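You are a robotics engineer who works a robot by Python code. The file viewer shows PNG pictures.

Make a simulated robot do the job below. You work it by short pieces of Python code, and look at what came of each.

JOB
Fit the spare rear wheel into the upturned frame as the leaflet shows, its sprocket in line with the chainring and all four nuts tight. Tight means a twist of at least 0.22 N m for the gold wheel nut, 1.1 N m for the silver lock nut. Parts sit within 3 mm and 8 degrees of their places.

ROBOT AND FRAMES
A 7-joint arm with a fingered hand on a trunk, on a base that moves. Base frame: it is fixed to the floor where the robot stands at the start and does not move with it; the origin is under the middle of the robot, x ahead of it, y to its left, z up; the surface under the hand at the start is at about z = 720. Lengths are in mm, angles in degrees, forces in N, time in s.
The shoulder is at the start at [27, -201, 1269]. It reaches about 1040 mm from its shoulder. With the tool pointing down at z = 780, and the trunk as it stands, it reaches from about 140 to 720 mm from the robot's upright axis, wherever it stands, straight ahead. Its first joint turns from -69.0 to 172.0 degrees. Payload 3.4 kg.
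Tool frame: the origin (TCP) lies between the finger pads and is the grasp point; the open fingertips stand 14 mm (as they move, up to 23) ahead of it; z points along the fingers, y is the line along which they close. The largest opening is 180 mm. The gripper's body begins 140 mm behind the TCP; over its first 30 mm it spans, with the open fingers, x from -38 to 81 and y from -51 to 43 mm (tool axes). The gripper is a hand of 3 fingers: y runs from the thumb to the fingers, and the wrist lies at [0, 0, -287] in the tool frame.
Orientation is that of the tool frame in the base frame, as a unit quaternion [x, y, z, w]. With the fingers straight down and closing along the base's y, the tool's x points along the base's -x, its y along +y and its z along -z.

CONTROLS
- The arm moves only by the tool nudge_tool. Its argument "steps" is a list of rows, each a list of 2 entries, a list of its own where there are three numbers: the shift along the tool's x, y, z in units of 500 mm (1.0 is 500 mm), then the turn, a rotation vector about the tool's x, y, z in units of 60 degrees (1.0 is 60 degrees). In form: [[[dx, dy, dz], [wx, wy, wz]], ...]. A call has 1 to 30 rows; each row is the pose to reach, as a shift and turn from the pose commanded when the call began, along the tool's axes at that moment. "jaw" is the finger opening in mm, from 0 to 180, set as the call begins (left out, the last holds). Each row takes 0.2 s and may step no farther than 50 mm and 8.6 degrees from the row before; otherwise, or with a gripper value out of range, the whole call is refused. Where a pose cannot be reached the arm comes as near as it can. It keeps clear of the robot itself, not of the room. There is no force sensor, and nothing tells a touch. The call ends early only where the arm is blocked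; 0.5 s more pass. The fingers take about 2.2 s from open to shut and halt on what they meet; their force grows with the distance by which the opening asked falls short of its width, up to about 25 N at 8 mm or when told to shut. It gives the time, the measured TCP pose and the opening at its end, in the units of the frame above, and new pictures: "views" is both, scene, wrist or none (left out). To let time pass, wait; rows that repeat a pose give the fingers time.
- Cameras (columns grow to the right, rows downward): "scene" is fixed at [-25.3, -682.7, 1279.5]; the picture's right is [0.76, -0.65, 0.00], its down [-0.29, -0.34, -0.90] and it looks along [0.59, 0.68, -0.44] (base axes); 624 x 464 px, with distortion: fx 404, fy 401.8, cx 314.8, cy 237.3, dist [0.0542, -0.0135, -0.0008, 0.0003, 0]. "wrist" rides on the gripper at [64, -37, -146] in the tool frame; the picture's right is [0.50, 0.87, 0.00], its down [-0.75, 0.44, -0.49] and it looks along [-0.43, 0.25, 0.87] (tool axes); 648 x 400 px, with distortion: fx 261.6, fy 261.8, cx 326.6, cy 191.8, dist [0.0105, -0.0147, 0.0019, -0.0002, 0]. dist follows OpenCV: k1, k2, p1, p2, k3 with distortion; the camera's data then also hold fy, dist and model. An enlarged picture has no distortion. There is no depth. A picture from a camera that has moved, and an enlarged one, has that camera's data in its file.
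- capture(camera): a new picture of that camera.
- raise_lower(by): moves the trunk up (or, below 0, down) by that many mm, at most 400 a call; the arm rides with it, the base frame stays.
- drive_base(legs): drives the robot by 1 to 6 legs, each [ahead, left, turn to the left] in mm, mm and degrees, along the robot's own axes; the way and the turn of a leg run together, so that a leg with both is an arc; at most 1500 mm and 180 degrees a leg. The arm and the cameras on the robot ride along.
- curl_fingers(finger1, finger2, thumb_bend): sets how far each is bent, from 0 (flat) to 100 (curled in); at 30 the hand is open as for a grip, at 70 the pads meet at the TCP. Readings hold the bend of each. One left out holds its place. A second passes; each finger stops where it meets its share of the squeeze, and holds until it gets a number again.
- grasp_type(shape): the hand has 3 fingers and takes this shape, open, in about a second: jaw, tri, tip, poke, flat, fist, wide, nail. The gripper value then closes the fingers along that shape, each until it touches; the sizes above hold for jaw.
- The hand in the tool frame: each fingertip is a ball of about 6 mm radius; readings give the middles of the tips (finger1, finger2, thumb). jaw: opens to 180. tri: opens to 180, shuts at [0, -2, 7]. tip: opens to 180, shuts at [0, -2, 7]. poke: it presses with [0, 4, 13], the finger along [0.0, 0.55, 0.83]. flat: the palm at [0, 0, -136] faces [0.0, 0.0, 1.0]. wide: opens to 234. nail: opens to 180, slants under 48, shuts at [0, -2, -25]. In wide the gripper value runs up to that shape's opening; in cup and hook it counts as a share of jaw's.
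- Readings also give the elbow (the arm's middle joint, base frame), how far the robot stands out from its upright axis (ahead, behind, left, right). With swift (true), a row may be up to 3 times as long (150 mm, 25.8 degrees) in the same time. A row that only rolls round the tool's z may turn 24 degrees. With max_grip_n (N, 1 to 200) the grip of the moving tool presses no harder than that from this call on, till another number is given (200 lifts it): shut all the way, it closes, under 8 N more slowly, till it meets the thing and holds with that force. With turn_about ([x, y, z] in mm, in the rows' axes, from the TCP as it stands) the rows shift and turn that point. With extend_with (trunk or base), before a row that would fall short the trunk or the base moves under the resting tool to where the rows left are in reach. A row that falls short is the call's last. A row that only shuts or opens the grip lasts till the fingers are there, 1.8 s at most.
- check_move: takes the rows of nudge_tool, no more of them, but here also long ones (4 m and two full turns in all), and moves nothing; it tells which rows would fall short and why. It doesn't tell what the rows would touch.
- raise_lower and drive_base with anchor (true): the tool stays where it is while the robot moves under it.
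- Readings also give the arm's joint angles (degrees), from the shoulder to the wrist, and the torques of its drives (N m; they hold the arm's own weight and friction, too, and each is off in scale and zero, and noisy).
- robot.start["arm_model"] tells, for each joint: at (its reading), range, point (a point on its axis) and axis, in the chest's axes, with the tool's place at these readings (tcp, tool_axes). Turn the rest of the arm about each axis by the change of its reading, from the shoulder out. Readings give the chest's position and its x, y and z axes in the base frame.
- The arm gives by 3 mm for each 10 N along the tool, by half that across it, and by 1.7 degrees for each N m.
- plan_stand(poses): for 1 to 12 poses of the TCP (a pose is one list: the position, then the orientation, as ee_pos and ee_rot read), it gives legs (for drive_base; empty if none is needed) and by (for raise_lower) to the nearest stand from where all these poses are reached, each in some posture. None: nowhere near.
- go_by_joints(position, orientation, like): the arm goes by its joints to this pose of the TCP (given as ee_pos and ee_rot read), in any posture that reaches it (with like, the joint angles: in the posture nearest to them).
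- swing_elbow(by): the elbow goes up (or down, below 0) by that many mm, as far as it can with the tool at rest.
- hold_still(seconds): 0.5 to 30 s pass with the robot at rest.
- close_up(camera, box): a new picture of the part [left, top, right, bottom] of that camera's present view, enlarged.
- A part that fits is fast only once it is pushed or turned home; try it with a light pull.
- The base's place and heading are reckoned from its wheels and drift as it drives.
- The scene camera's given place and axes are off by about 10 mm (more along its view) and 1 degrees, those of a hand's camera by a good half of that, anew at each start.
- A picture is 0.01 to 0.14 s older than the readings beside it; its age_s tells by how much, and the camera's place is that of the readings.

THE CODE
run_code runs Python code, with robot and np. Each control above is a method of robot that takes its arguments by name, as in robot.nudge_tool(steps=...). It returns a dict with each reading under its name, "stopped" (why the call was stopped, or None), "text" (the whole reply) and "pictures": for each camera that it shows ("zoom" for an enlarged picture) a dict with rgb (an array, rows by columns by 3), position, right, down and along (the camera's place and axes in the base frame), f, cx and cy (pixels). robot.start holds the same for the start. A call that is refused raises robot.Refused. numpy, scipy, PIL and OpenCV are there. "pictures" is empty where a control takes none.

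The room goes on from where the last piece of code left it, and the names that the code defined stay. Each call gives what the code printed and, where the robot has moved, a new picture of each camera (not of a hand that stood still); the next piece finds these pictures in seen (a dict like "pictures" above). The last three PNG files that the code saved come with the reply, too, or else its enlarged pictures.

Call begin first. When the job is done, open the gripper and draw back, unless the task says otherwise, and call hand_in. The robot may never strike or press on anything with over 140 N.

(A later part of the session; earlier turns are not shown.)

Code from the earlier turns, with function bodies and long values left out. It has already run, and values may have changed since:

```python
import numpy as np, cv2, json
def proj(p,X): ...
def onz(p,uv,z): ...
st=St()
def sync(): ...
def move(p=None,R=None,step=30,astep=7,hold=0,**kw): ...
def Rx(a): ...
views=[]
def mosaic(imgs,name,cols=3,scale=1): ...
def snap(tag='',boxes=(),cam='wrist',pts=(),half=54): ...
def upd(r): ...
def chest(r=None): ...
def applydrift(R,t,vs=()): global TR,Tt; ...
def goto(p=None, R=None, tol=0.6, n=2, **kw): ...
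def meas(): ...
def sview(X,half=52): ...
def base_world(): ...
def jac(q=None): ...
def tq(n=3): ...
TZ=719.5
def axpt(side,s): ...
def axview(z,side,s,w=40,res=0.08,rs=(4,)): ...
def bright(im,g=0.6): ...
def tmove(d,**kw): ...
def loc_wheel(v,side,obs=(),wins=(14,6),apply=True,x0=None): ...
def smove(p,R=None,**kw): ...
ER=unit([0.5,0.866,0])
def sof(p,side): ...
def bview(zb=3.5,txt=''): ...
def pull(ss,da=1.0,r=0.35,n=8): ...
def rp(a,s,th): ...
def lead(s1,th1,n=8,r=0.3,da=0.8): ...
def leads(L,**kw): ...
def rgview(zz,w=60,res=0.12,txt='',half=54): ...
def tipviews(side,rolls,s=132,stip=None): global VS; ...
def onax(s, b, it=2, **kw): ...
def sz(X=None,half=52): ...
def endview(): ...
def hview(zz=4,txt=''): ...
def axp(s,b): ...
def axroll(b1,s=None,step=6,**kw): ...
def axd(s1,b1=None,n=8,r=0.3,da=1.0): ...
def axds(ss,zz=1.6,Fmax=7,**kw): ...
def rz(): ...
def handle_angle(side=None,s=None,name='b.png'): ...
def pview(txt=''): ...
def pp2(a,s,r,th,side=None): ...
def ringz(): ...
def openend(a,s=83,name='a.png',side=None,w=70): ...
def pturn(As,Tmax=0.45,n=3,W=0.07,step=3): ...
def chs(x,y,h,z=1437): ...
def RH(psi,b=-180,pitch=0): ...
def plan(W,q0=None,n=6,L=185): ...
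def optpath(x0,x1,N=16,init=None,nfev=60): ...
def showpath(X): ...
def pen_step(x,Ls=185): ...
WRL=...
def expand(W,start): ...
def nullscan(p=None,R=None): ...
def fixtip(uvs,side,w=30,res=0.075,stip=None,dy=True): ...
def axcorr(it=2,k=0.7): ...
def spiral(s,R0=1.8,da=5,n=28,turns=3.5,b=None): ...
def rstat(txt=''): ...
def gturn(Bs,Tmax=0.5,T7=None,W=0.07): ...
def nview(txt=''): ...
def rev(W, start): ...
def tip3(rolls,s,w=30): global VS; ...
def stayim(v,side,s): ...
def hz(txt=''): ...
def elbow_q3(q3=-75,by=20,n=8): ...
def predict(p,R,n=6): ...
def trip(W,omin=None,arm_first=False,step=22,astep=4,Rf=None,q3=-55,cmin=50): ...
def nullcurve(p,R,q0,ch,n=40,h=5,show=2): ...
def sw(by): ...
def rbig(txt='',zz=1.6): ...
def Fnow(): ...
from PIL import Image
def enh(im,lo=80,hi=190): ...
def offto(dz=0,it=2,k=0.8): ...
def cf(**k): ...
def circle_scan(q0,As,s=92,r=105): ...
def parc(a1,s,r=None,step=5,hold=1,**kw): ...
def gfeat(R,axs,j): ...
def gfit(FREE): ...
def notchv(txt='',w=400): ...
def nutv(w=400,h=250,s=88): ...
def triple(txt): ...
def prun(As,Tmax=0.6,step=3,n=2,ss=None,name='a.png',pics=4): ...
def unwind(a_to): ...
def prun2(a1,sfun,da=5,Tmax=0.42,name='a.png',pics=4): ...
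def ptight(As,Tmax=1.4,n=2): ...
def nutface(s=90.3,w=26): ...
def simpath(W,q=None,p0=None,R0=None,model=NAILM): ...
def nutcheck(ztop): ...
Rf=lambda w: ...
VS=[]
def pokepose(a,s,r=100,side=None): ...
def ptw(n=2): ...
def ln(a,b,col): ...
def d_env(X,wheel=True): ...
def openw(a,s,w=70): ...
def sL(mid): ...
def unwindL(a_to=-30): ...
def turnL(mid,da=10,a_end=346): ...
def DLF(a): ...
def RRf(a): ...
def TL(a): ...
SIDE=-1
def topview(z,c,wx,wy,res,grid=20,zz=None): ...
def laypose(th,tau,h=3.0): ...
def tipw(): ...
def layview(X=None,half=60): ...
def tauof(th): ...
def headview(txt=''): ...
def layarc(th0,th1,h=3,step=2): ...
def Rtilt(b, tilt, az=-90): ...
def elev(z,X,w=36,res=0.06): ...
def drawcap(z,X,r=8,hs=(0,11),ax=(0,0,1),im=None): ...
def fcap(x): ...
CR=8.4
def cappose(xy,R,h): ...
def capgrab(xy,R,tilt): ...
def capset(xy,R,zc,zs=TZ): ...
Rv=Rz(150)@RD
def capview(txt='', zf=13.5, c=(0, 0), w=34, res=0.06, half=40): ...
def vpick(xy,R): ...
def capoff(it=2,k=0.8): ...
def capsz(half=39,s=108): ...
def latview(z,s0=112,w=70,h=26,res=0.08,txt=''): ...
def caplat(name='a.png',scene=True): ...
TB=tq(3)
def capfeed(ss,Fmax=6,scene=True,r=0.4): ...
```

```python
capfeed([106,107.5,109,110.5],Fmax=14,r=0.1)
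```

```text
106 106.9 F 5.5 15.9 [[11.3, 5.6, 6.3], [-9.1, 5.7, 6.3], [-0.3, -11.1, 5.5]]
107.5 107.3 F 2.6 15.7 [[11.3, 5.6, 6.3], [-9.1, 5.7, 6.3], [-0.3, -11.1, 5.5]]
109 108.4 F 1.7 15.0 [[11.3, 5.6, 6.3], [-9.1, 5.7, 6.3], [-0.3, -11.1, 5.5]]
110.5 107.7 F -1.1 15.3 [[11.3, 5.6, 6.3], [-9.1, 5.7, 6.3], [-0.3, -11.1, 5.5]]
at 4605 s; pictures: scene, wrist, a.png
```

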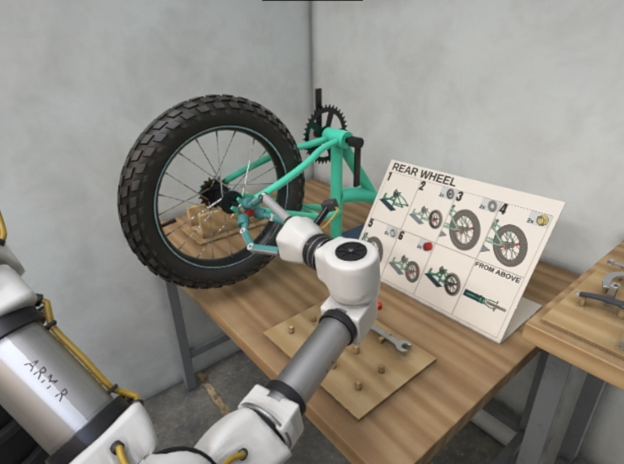

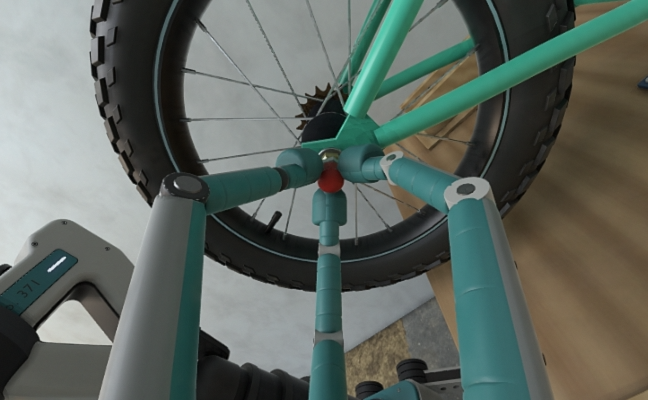

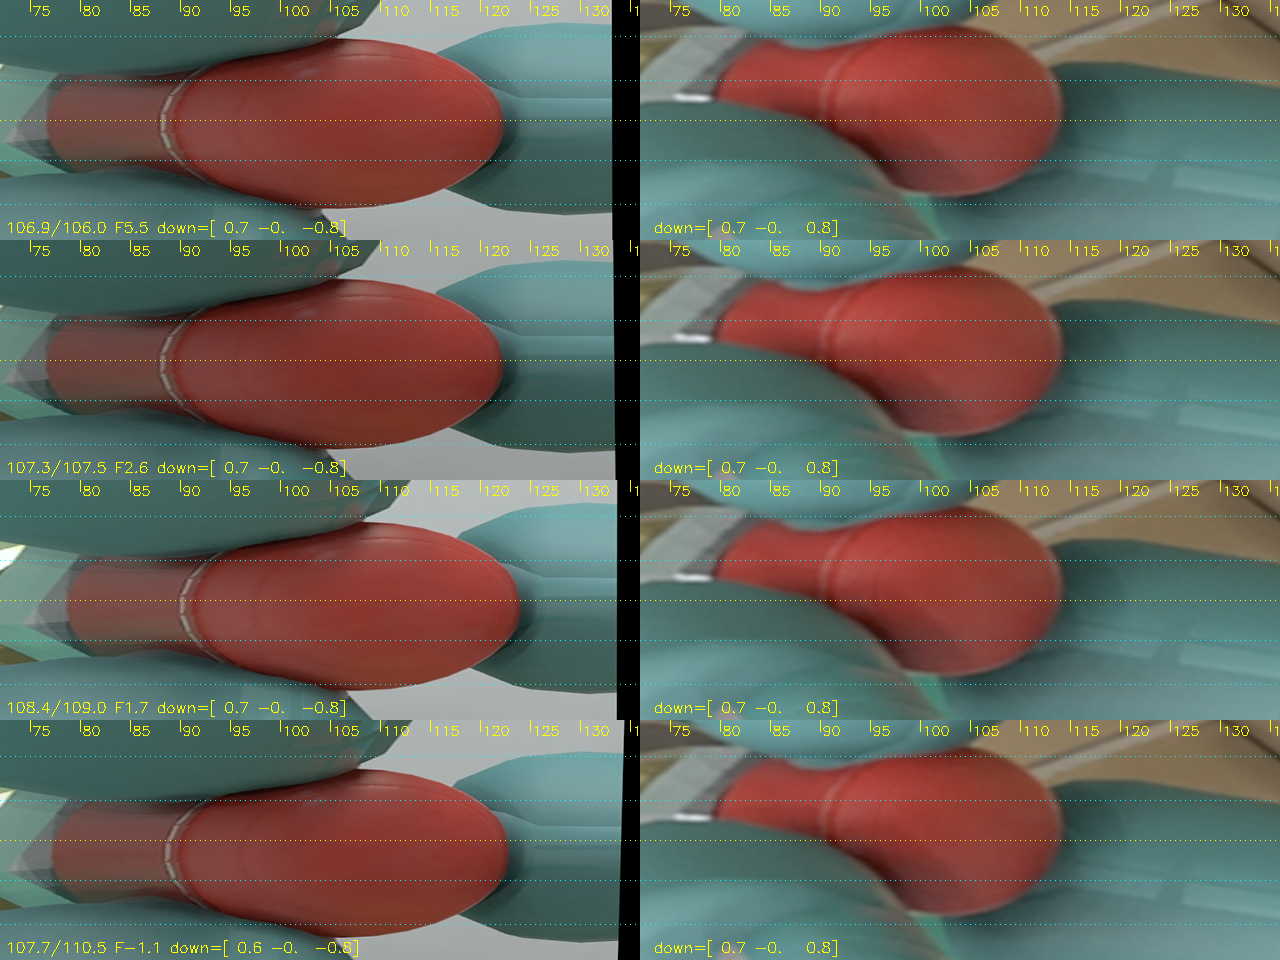

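```python
capfeed([112,113.5],Fmax=14,r=0.1)
```

```text
112 108.1 F -3.2 13.9 [[11.3, 5.6, 6.3], [-9.1, 5.7, 6.3], [-0.3, -11.1, 5.5]]
113.5 109.3 F -5.1 13.7 [[11.3, 5.6, 6.3], [-9.1, 5.7, 6.3], [-0.3, -11.1, 5.5]]
at 4612 s; pictures: scene, wrist, a.png
```

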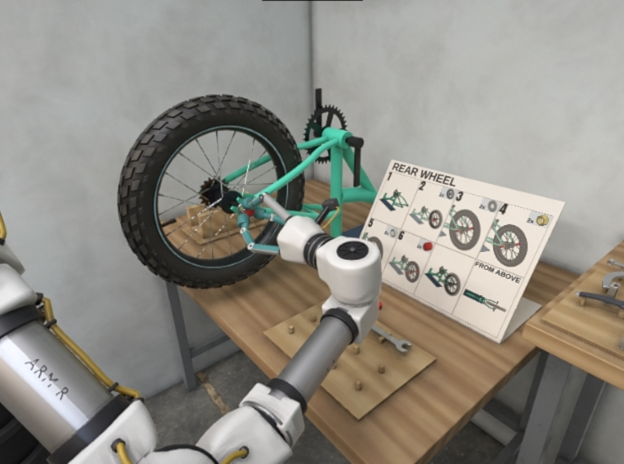

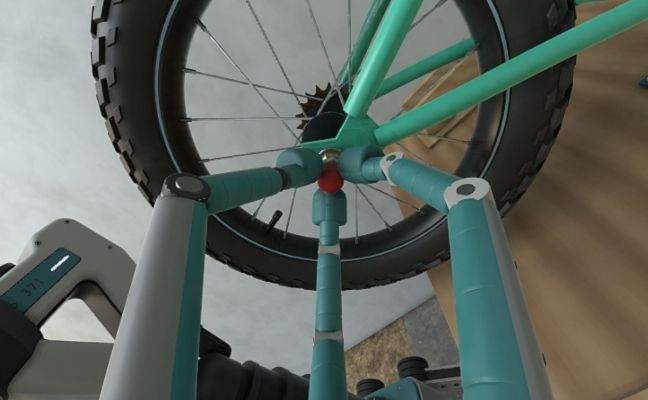

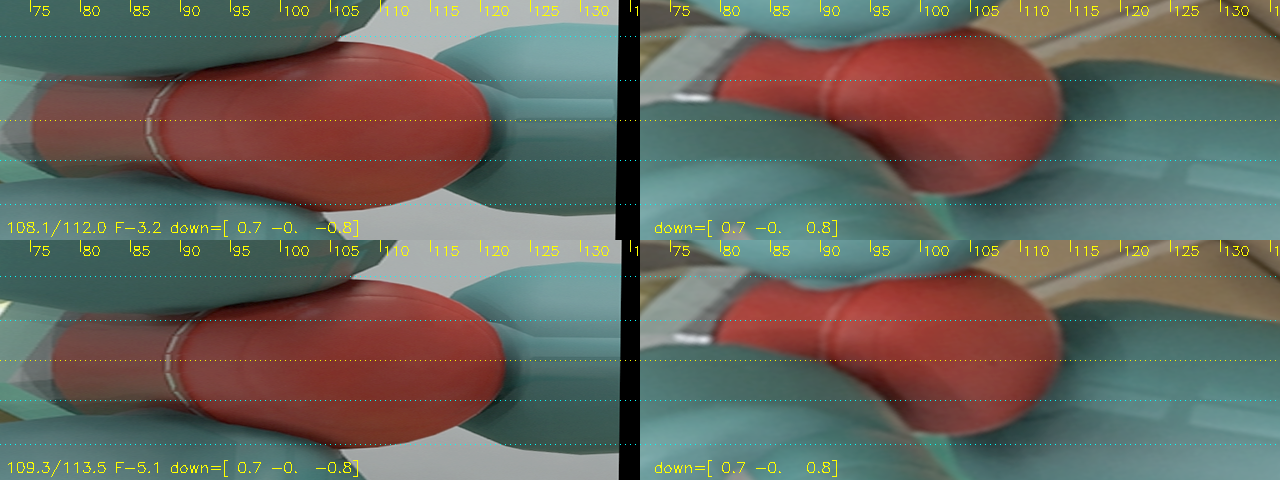

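```python
axroll(st.b,108); axroll(st.b,106); axroll(st.b,108)
tmove([0,0,0],jaw=34,hold=5,verbose=False); axroll(st.b,135); axroll(st.b,160)
A=[sz(axpt(SIDE,85),39)]; v=snap(pts=[axpt(SIDE,92)],half=34); A.append(cv2.resize(bright(v['zc'][0]['rgb'],0.7),(746,A[0].shape[0])))
Image.fromarray(np.hstack(A)).save('a.png')
Image.fromarray(robot.close_up(camera='scene',box=[385,230,525,334])['pictures']['zoom']['rgb']).save('b.png')
```

```text
at 4620 s; pictures: scene, wrist, a.png, b.png
```

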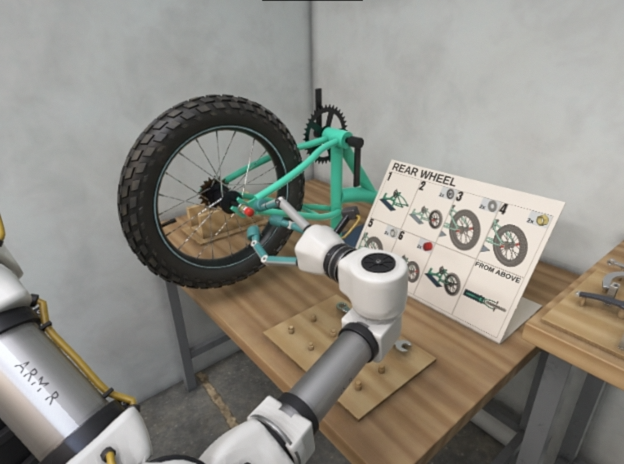

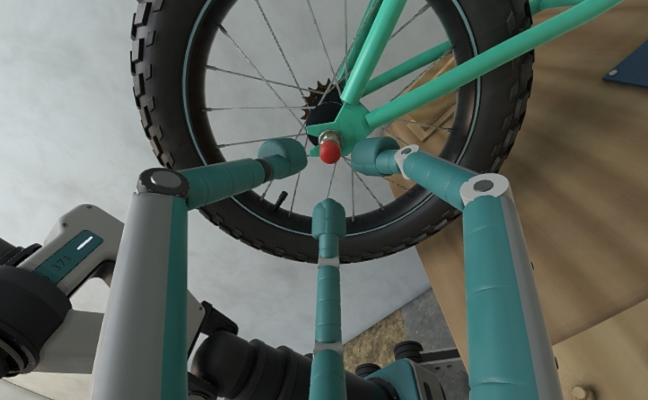

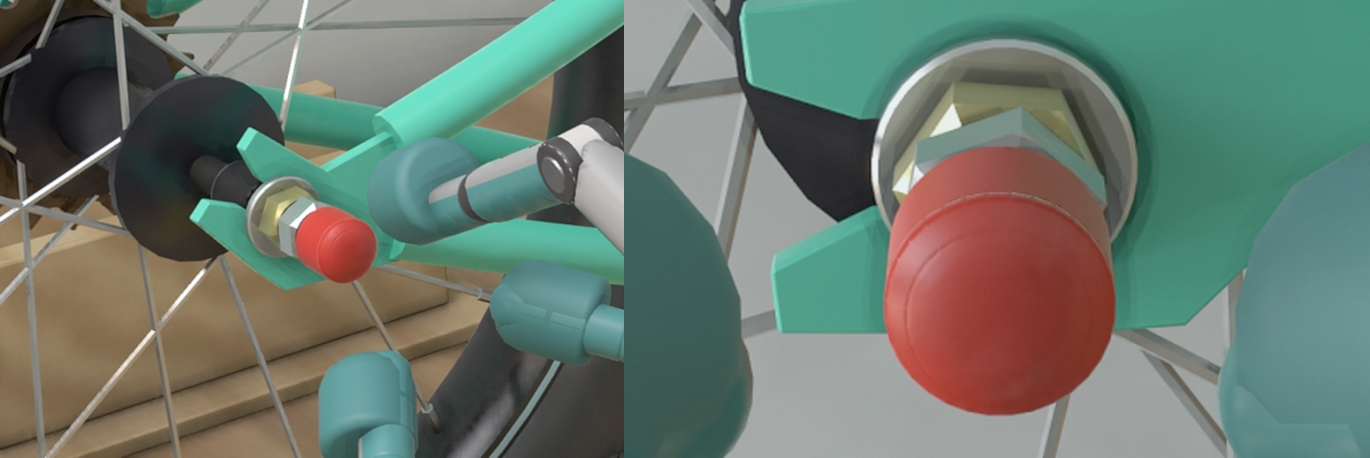

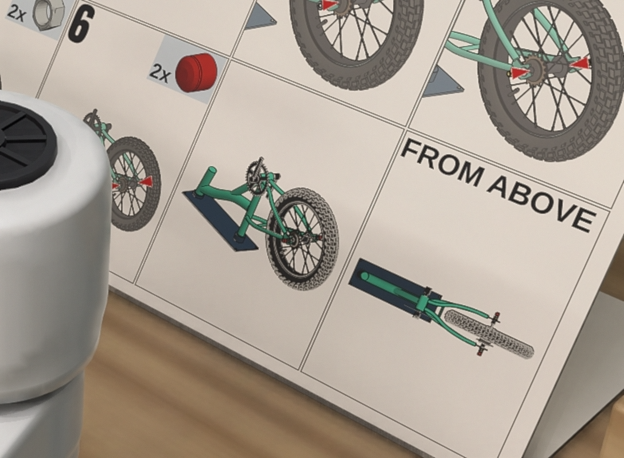

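```python
axroll(-150,160,step=15)
smove([355,-130,955],Rx(70)@Rv,verbose=False); smove([380,-220,900],Rx(35)@Rv,verbose=False)
smove([520,-215,830],Rv,verbose=False); smove([565,-201,772],Rv,verbose=False,hold=2)
v=snap(pts=[[565,-200,726]],half=40); z=v['zc'][0]
def findcap(z,X0):
    im=z['rgb'].astype(int); m=((im[...,0]-im[...,1])>55)&(im[...,0]>1.6*im[...,1])
    n,lab,stt,cen=cv2.connectedComponentsWithStats(m.astype(np.uint8)); u0=proj(z,np.r_[X0[:2],TZ+7])
    k=1+np.argmax(stt[1:,4]/(1+np.linalg.norm(cen[1:]-u0,axis=1)/200)); return onz(z,cen[k],TZ+6.3)
X=findcap(z,np.array([565,-200.])); print(X)
Image.fromarray(drawcap(z,[X[0],X[1],TZ],CR,(0,10.7))).save('a.png')
```

```text
clear 61 (2, 'scam') elbow [  11. -478.  990.]
  clear 69 (2, 'scam') elbow [  50. -482. 1044.]
  clear 84 (4, 'leaf') elbow [ 203. -371. 1060.]
  clear 33 (4, 'leaf') elbow [ 227. -328. 1047.]
[ 563.8 -199.1  725.8]
at 4627 s; pictures: scene, wrist, a.png
```

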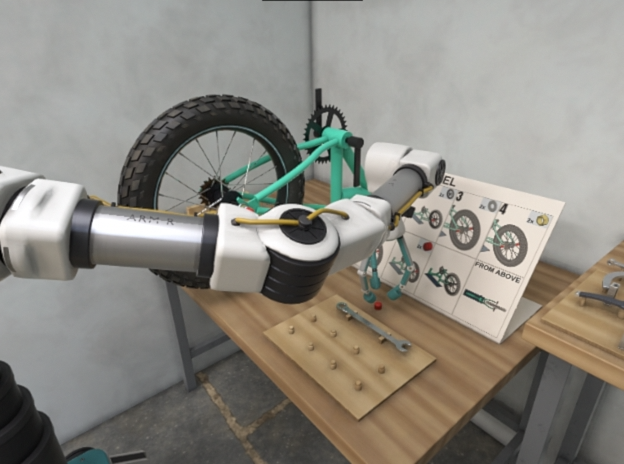

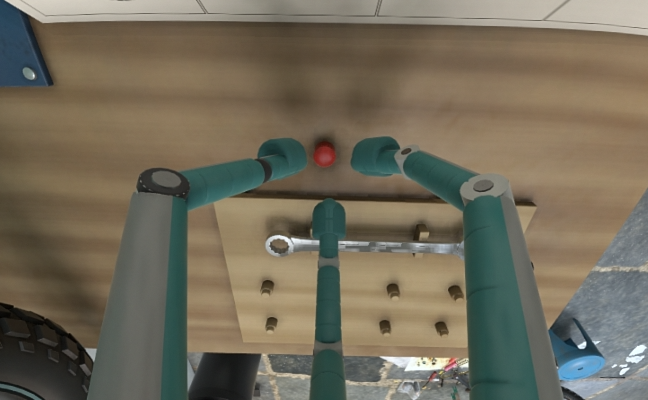

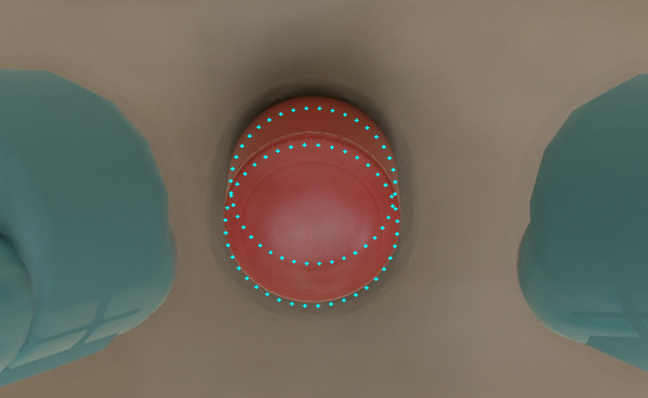

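```python
def vpick(xy,R):
    goto(np.r_[xy,TZ+30],R,step=8); goto(np.r_[xy,TZ+18],R,step=4); A=[capview('18',18)]
    tmove([0,0,0],jaw=24,hold=3,verbose=False)
    move(st.cp+[0,0,-2.3],hold=2,verbose=False); A.append(capview('15.8',15.8)); print(meas()[0])
    tmove([0,0,0],jaw=0,max_grip_n=5,hold=8,verbose=False); A.append(capview('shut',15.8)); print(st.r['opening'],st.r['fingertips'])
    move(st.cp+[0,0,24],step=6,hold=2,verbose=False); tmove([0,0,0],jaw=0,max_grip_n=8,hold=3,verbose=False); A.append(capview('up',15.8)); print(st.r['opening'],st.r['fingertips'])
    mosaic(A,'a.png',2,1)
vpick([564.8,-199.3],Rv)
Image.fromarray(sz(st.p-[0,0,8],39)).save('b.png')
```

```text
t=4629 p [ 565.1 -199.6  749.3] err [ 0.8 -1.9  0.3] werr [0.08, -0.14, 0.35] open 32.9 q [  76.5   31.1  -61.9   53.1 -114.6   92.4  -45.1]
t=4631 p [ 564.8 -200.6  735.9] err [ 1.1 -1.7 -0.2] werr [-0.03, -0.11, 0.35] open 32.9 q [  75.7   30.9  -62.1   52.3 -114.8   91.2  -45.5]
[ 564.3 -199.1  734.8]
15.4 [[10.9, 6.3, 7.1], [-10.2, 6.7, 6.8], [-0.5, -13.4, 6.3]]
14.5 [[11.1, 5.2, 7.0], [-8.5, 4.9, 6.5], [-0.3, -13.2, 7.5]]
at 4638 s; pictures: scene, wrist, a.png, b.png
```

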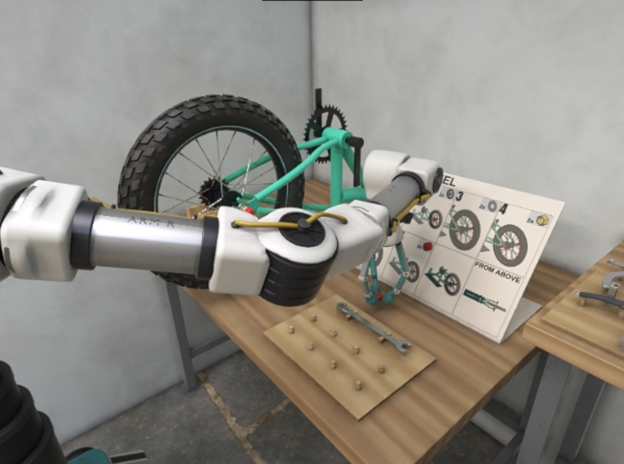

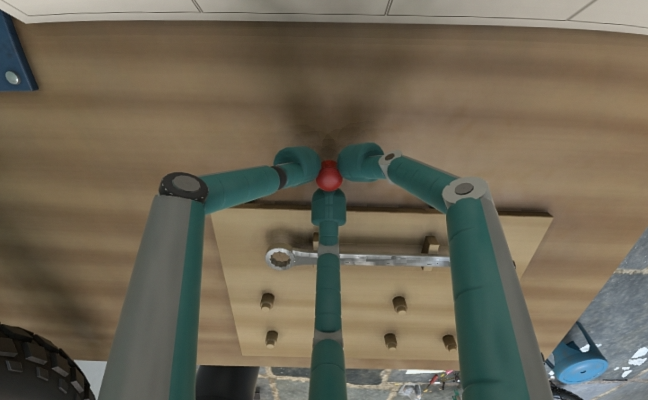

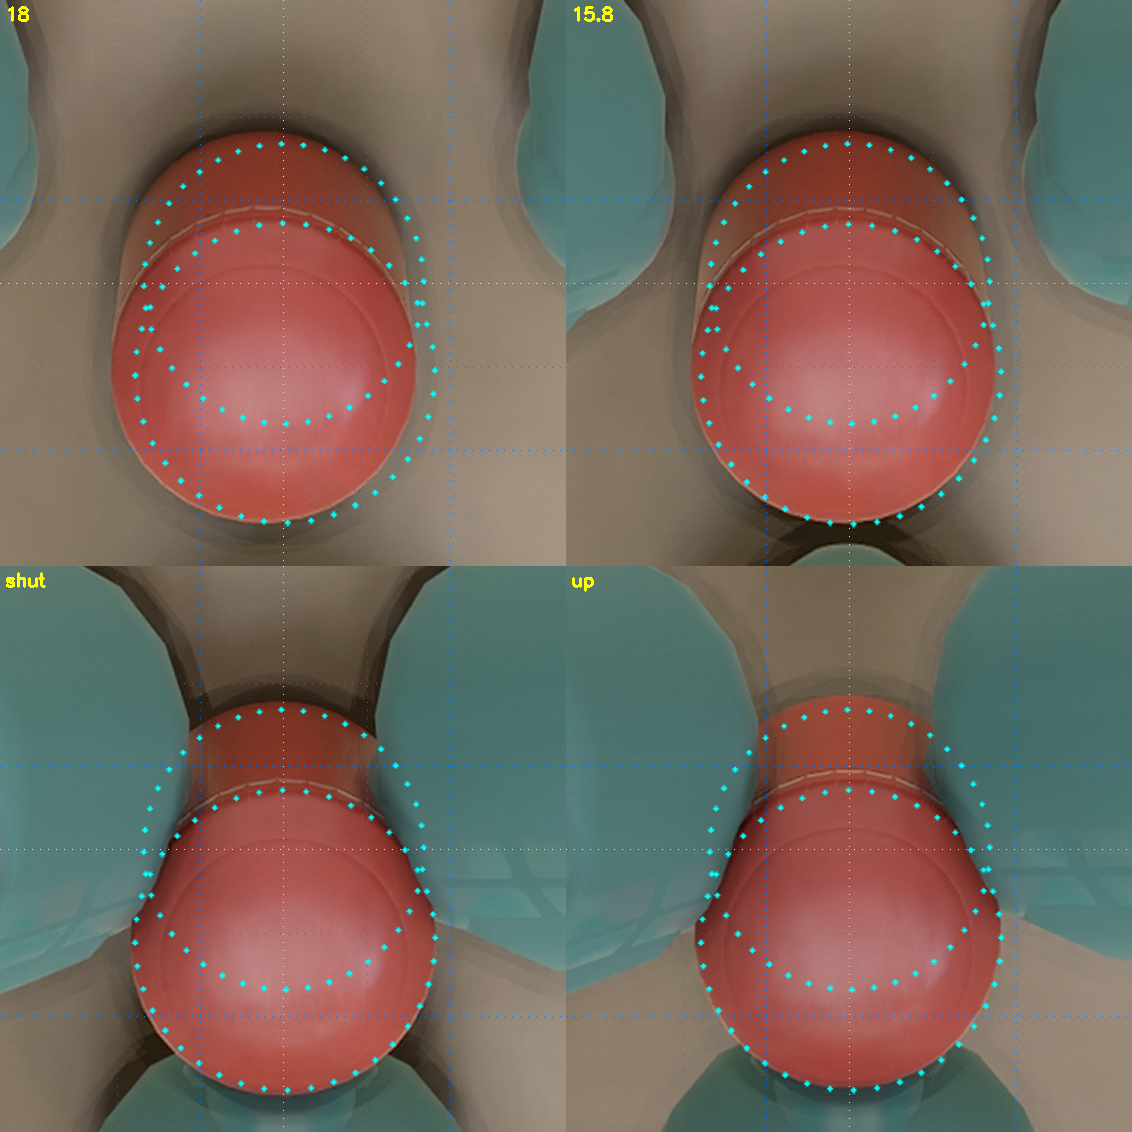

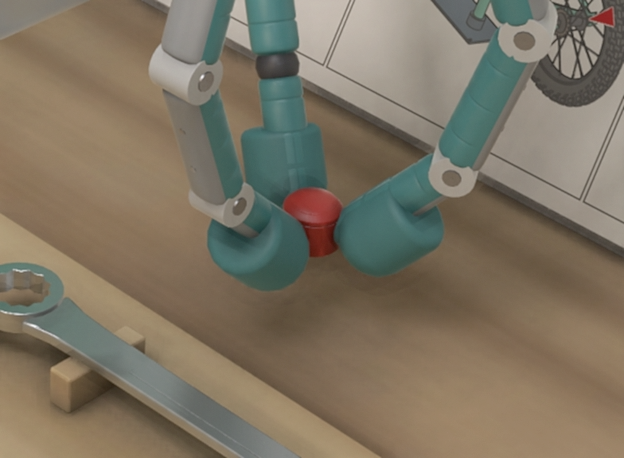

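```python
smove([520,-215,830],Rv,verbose=False)
smove([380,-220,900],Rx(35)@Rv,verbose=False); smove([355,-130,955],Rx(70)@Rv,verbose=False)
smove([354,-95,975],RH(90,-175),verbose=False)
elbow_q3(-52,by=20,n=10)
r=upd(robot.raise_lower(by=290)); sync(); print(st.p,st.q,chest()[0],r['stopped'])
trip(WRL[:4],omin=11)
```

```text
clear 82 (4, 'leaf') elbow [ 201. -373. 1064.]
  clear 68 (2, 'scam') elbow [  55. -480. 1046.]
  clear 60 (2, 'scam') elbow [  10. -476.  994.]
  clear 93 (2, 'scam') elbow [   2. -434.  919.]
  elbow [   7. -486. 1013.] [  43.   67.  -55.   96.  -15.   68. -100.] 61
[ 354.6  -98.  1264.6] [ 28.1  52.4 -32.7  85.7 -32.6  76.3 -86.5] [-142.5   57.6 1433.5] None
  elbow [   4. -470. 1300.] [ 42.  62. -59.  89. -16.  70. -99.] 71
base [-143   72   -1] [ 354 -100 1265] [  41   64  -58   88  -15   71 -100] clr 76 (2, 'scam') open 14.7
arm [-143   73   -1] [ 302  -55 1341] [ 46  64 -56  97 -18  73 -94] clr 81 (2, 'scam') open 13.3
base [-173   80   10] [ 302  -55 1341] [  35   80  -52  100   -6   72 -105] clr 84 (2, 'scam') open 13.4
arm [-173   80   10] [ 229  -31 1363] [ 40  76 -52 103 -12  82 -98] clr 100 (2, 'scam') open 13.2
  elbow [  34. -458. 1373.] [  47.   77.  -60.  103.  -10.   81. -100.] 96
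base [-189  105   24] [ 228  -33 1363] [  38  103  -67  107    3   86 -120] clr 221 (2, 'scam') open 14.2
arm [-189  105   24] [ 186   21 1370] [  42   85  -58  106   -9   92 -104] clr 185 (4, 'wheel') open 14.2
base [-197  127   40] [ 189   14 1369] [  37  115  -76  112    1   98 -130] clr 188 (4, 'wheel') open 15.0
arm [-196  127   40] [ 177  143 1357] [  41   82  -57  105  -12   95 -101] clr 120 (4, 'wheel') open 15.0
at 4679 s; pictures: scene, wrist
```

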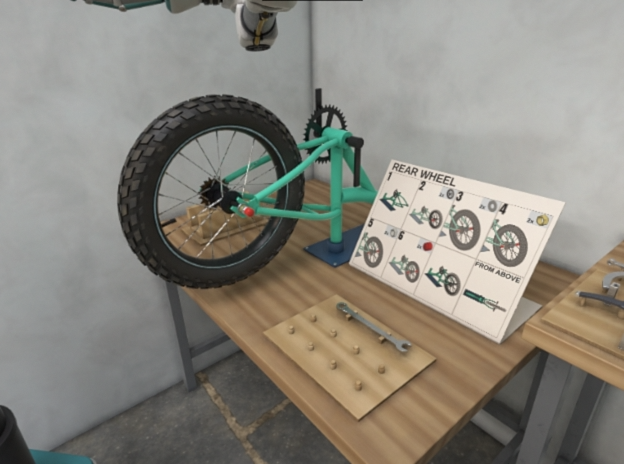

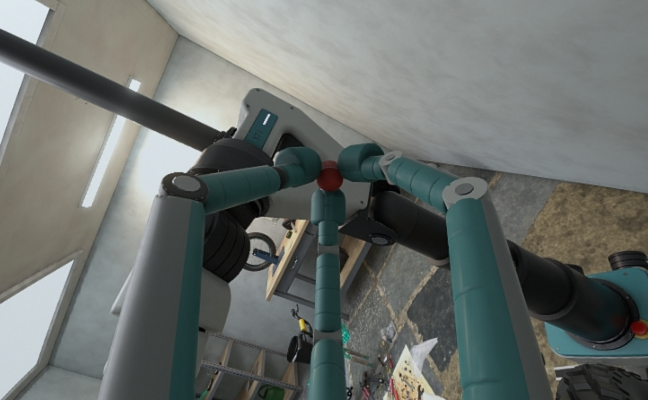

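```python
trip(WRL[4:7],omin=11)
trip([(-160,207,90,205,240,1035,228,-164)],omin=11)
trip([(-144,216,98,205,240,1035,228,-164)],omin=11)
elbow_q3(-96,by=7,n=4)
trip([(-144,216,98,255,222,1000,253,-163)],omin=11)
SIDE=1; STL=102.8
loc_wheel(snap(),SIDE,wins=(20,10,6)); print(st.p,np.round(base_world(),1))
Image.fromarray(capview('L',15.8)).save('a.png')
```

```text
base [-183  153   56] [ 176  145 1359] [  34  116  -76  116   -2   97 -131] clr 120 (4, 'wheel') open 13.9
arm [-182  153   56] [ 173  249 1285] [  35   82  -62  101  -16   98 -110] clr 84 (3, 'wheel') open 13.9
base [-183  172   68] [ 174  250 1284] [  27  105  -73  110   -8   96 -132] clr 114 (4, 'wheel') open 14.1
arm [-183  172   68] [ 165  279 1173] [  27   82  -69   93  -23  101 -124] clr 62 (3, 'wheel') open 13.0
base [-163  191   79] [ 170  278 1173] [  16   99  -79  103  -14   93 -145] clr 118 (3, 'wheel') open 13.0
arm [-164  191   79] [ 174  259 1093] [  17   83  -75   88  -30  103 -138] clr 84 (2, 'wheel') open 13.0
base [-160  206   90] [ 173  258 1092] [   6   94  -84   94  -21   94 -156] clr 105 (4, 'frame') open 14.4
arm [-160  206   90] [ 207  241 1035] [  14   79  -78   81  -47  108 -145] clr 110 (2, 'wheel') open 14.4
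base [-143  217   98] [ 210  240 1034] [   5   85  -81   87  -40   97 -152] clr 123 (3, 'wall') open 14.4
arm [-143  217   98] [ 207  240 1035] [   5   85  -81   87  -40   97 -152] clr 123 (3, 'wall') open 14.4
  elbow [ 431.  329. 1373.] [  14.   85.  -91.   87.  -39.   96. -153.] 125
base [-143  217   98] [ 204  242 1035] [  14   85  -91   87  -39   96 -153] clr 125 (3, 'wall') open 14.4
arm [-143  217   98] [ 252  220 1000] [  20   76  -90   82  -62  106 -149] clr 84 (3, 'wall') open 14.4
loc_wheel [-2.72, 14.22, 1.01, -0.3] 120 med 0.06 []
[ 248.8  232.6 1000. ] [-146.7  222.1   99. ]
at 4712 s; pictures: scene, wrist, a.png
```

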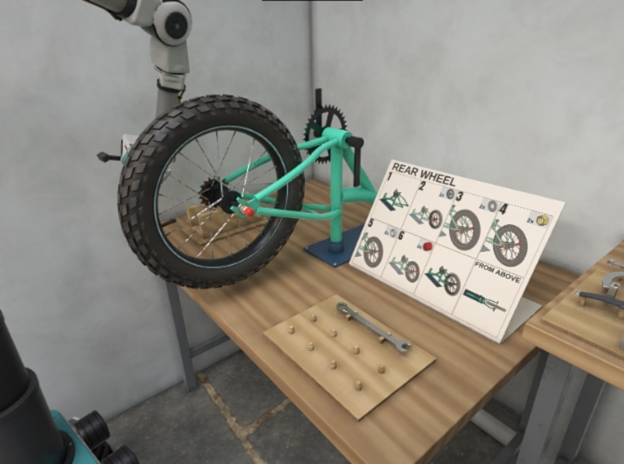

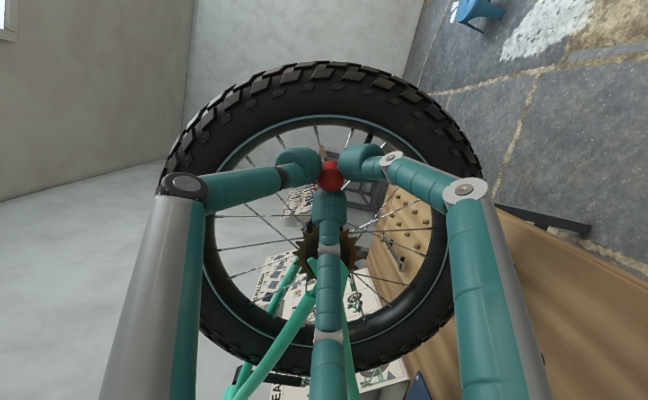

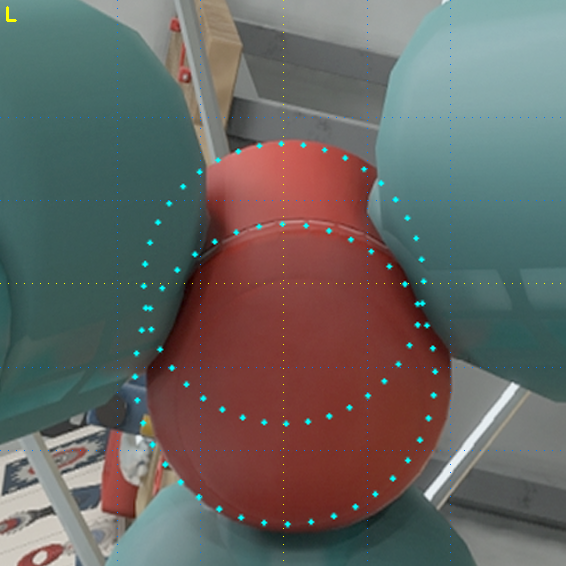

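```python
RC=np.zeros(3); st.off=np.array([0.,0,-1.5])
c,q,e=predict(*axp(147,-150)); print(c,q.round(0),e)
smove(*axp(147,-150),step=15,astep=4,hold=2,verbose=False); st.s=147; st.b=-150
tip3([-150,-60,30],147)
```

```text
(np.float64(61.70922079823231), (3, 'wall')) [  23.   72.  -93.   69.  -80.  111. -150.] 0.0006775256969893947
  clear 68 (3, 'wall') elbow [ 393.  378. 1304.]
[  22.   73.  -92.   71.  -80.  110. -148.] False
[ 24.  73. -95.  70. -79. 110. -59.] False
[ 26.  72. -98.  70. -78. 109.  31.] False
at 4718 s; pictures: scene, wrist, a.png
```

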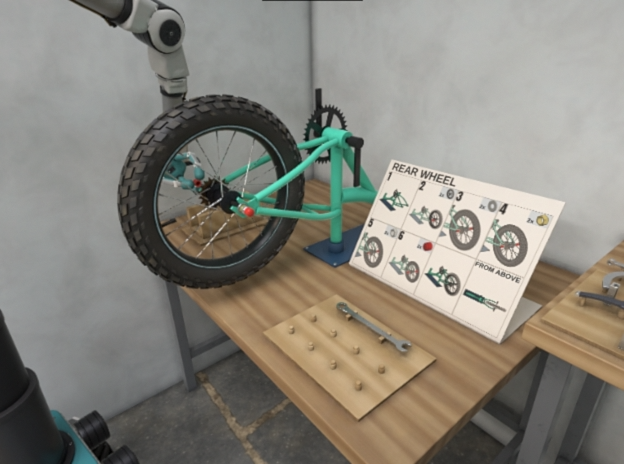

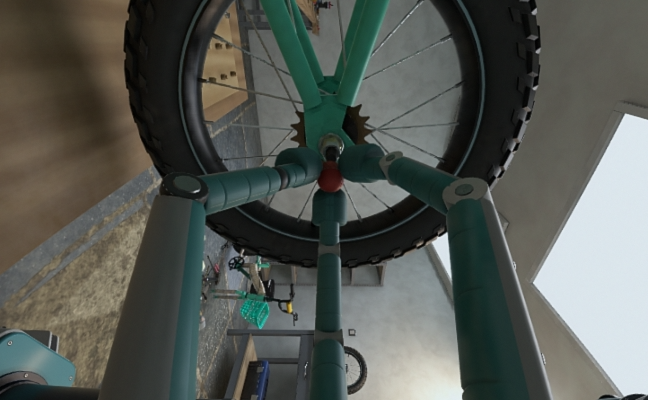

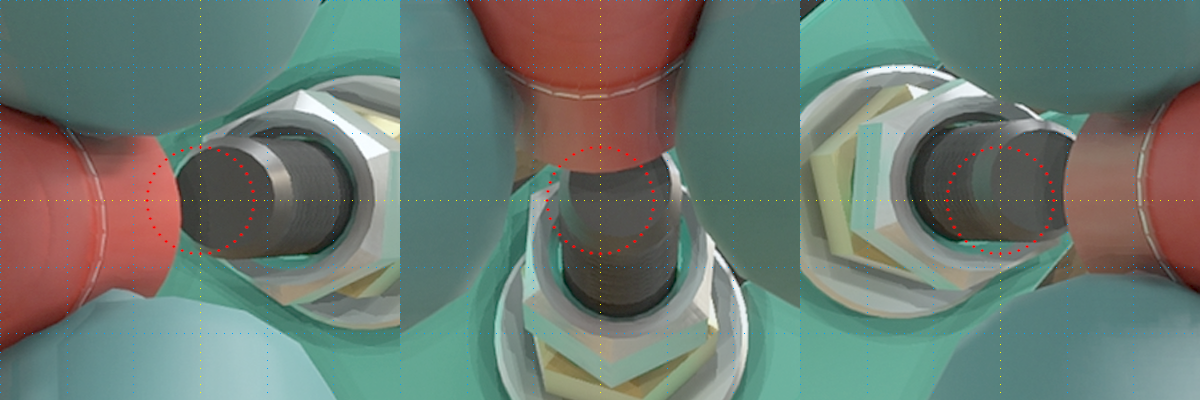

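```python
d=fixtip([(224,198),(220,190),(241,180)],SIDE,stip=STL+2)
applydrift(np.eye(3),d,VS)
mosaic([bright(axview(v['zc'][0],SIDE,STL+2,w=30,res=0.075),0.6) for v in VS],'b.png',3,1)
RC=ER*0.8
move(*axp(147,30),verbose=False); axroll(30,128,step=6); capoff()
A=[]
def wl():
    v=snap('c',pts=[axpt(SIDE,110)],half=40); views.pop(); print('err',(v['tp']+v['tR']@(RC+[0,0,16])-axpt(SIDE,st.s-16)).round(1)); return latview(v['zc'][0],txt='b%d'%st.b)
A.append(wl()); axroll(-60,128,step=15); A.append(wl())
Image.fromarray(np.vstack(A)).save('a.png')
```

```text
tip [356.6 183.1 970.1] shift [ 2.1 -1.2 -0.7]
err [-0.3  0.4  0.3] off [ 2.2 -0.8 -0.5]
err [-0.3  0.4  0.3]
err [ 1.2 -1.7  0.5]
at 4723 s; pictures: scene, wrist, b.png, a.png
```

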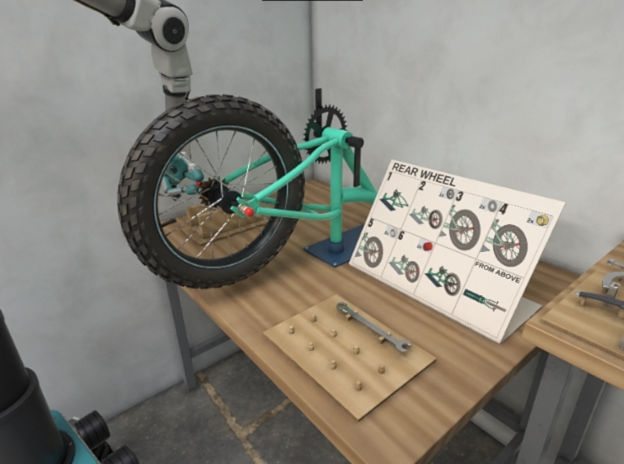

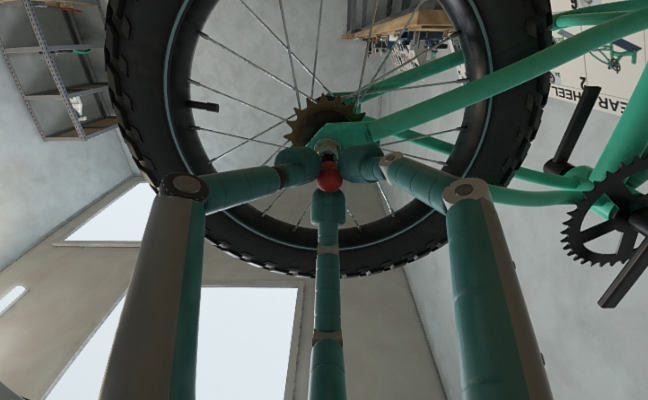

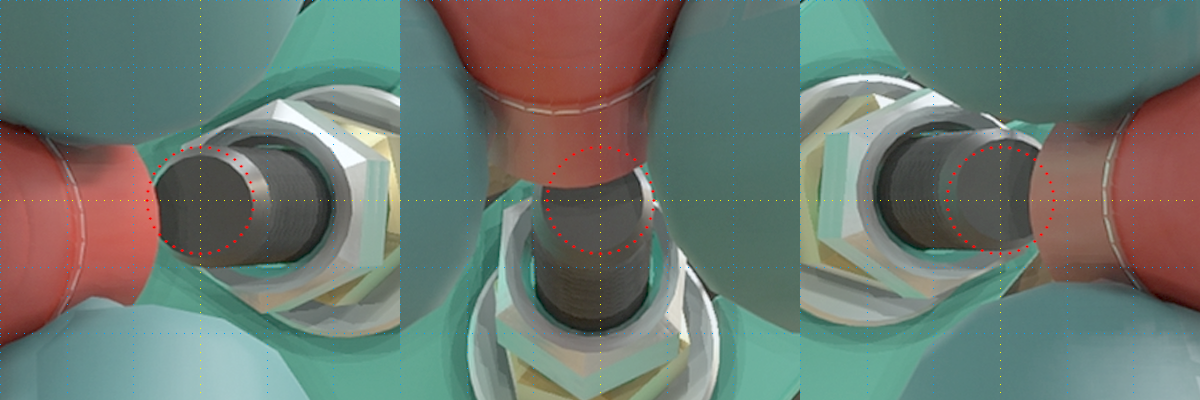

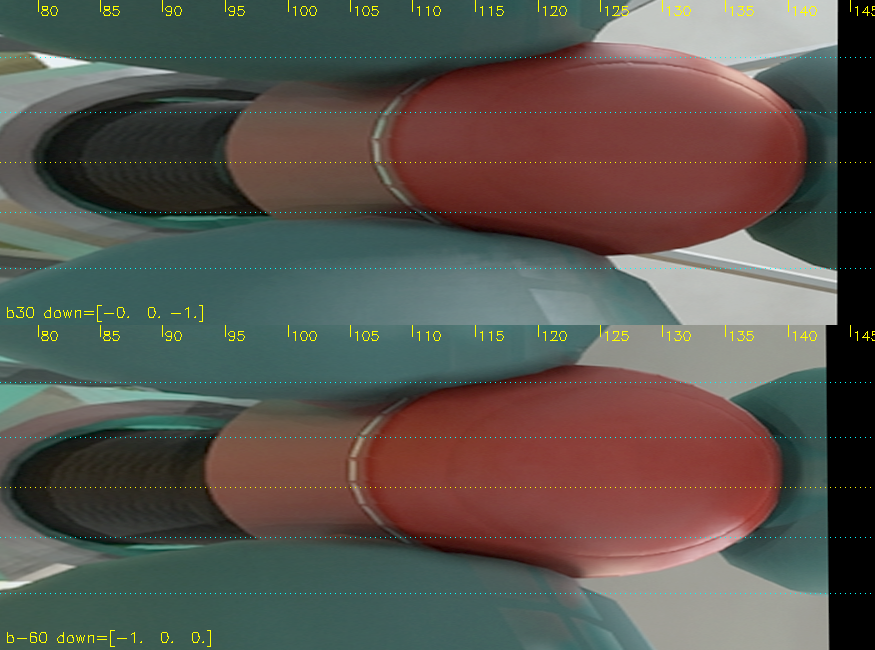

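```python
st.off=st.off+np.array([-1.1,0,-0.9])
axroll(st.b,124); axd(122,r=0.4,da=1.5); Image.fromarray(wl()).save('b.png'); TB=tq(3)
capfeed([119.5,117.5,115.5,113.5],Fmax=3.5,scene=False,r=0.5)
```

```text
err [-1.  -2.5 -2.3]
119.5 118.1 F 0.4 13.4 [[11.1, 6.0, 6.5], [-9.4, 6.0, 6.7], [0.2, -12.0, 7.4]]
117.5 116.6 F -0.3 13.5 [[11.1, 6.0, 6.5], [-9.4, 6.0, 6.7], [0.2, -12.0, 7.4]]
115.5 113.7 F -1.0 13.6 [[11.7, 7.2, 7.5], [-9.4, 6.2, 7.0], [-0.3, -11.5, 5.4]]
113.5 112.3 F 0.9 13.6 [[11.2, 5.6, 7.2], [-9.7, 5.9, 7.2], [-0.8, -11.1, 7.1]]
at 4737 s; pictures: scene, wrist, b.png, a.png
```

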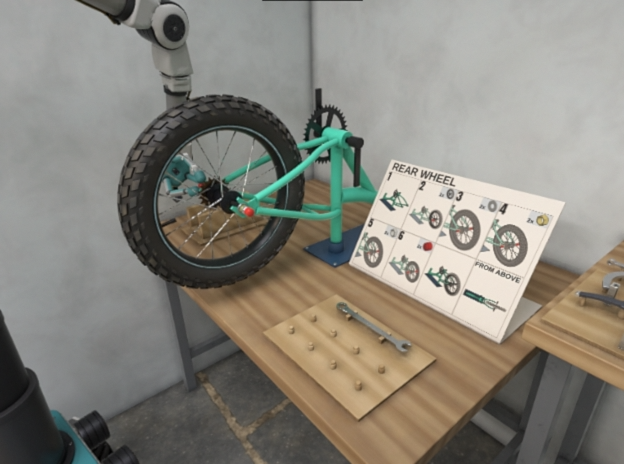

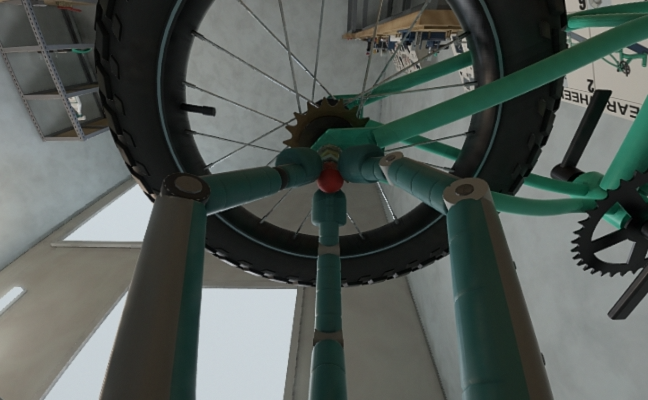

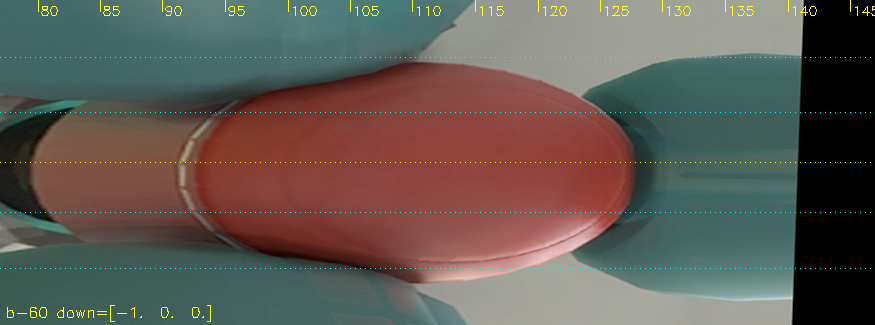

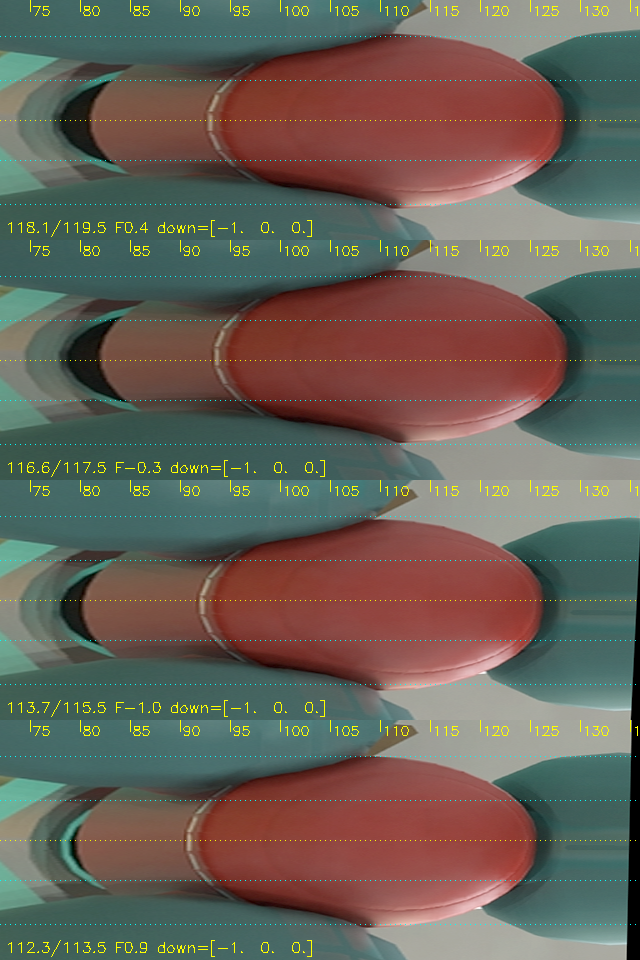

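```python
st.off=st.off+np.array([0,0,0.5])
capfeed([111.5,109.5,107.5,106,104.5],Fmax=6,scene=False,r=0.25); im1=np.array(Image.open('a.png'))
tmove([0,0,0],jaw=0,max_grip_n=12,hold=2,verbose=False)
capfeed([st.s-1.5,st.s-3,st.s-4.5],Fmax=10.5,scene=False,r=0.15); Image.fromarray(im1).save('b.png')
```

```text
111.5 109.4 F 0.5 13.6 [[11.2, 5.6, 7.2], [-9.1, 5.4, 7.8], [-0.8, -11.1, 7.1]]
109.5 107.5 F 0.4 16.1 [[11.2, 5.6, 7.2], [-9.6, 6.6, 7.1], [0.8, -11.6, 6.0]]
107.5 106.0 F 1.0 13.7 [[11.2, 6.8, 7.6], [-8.9, 5.9, 7.7], [0.8, -11.6, 6.0]]
106 105.5 F 3.4 14.1 [[11.5, 5.6, 7.6], [-8.9, 5.9, 7.7], [0.8, -11.6, 6.0]]
104.5 105.3 F 4.5 13.5 [[10.5, 6.7, 7.1], [-8.9, 5.9, 7.7], [0.8, -11.6, 6.0]]
103.0 104.3 F 5.9 15.3 [[10.6, 6.7, 5.8], [-9.4, 5.4, 6.1], [0.2, -11.3, 5.5]]
101.5 104.1 F 9.2 15.2 [[11.3, 7.9, 5.6], [-9.4, 5.4, 6.1], [-0.1, -11.3, 6.0]]
100.0 103.1 F 12.4 15.7 [[11.1, 6.9, 6.8], [-9.4, 5.4, 6.1], [0.4, -11.0, 6.1]]
at 4760 s; pictures: scene, wrist, a.png, b.png
```

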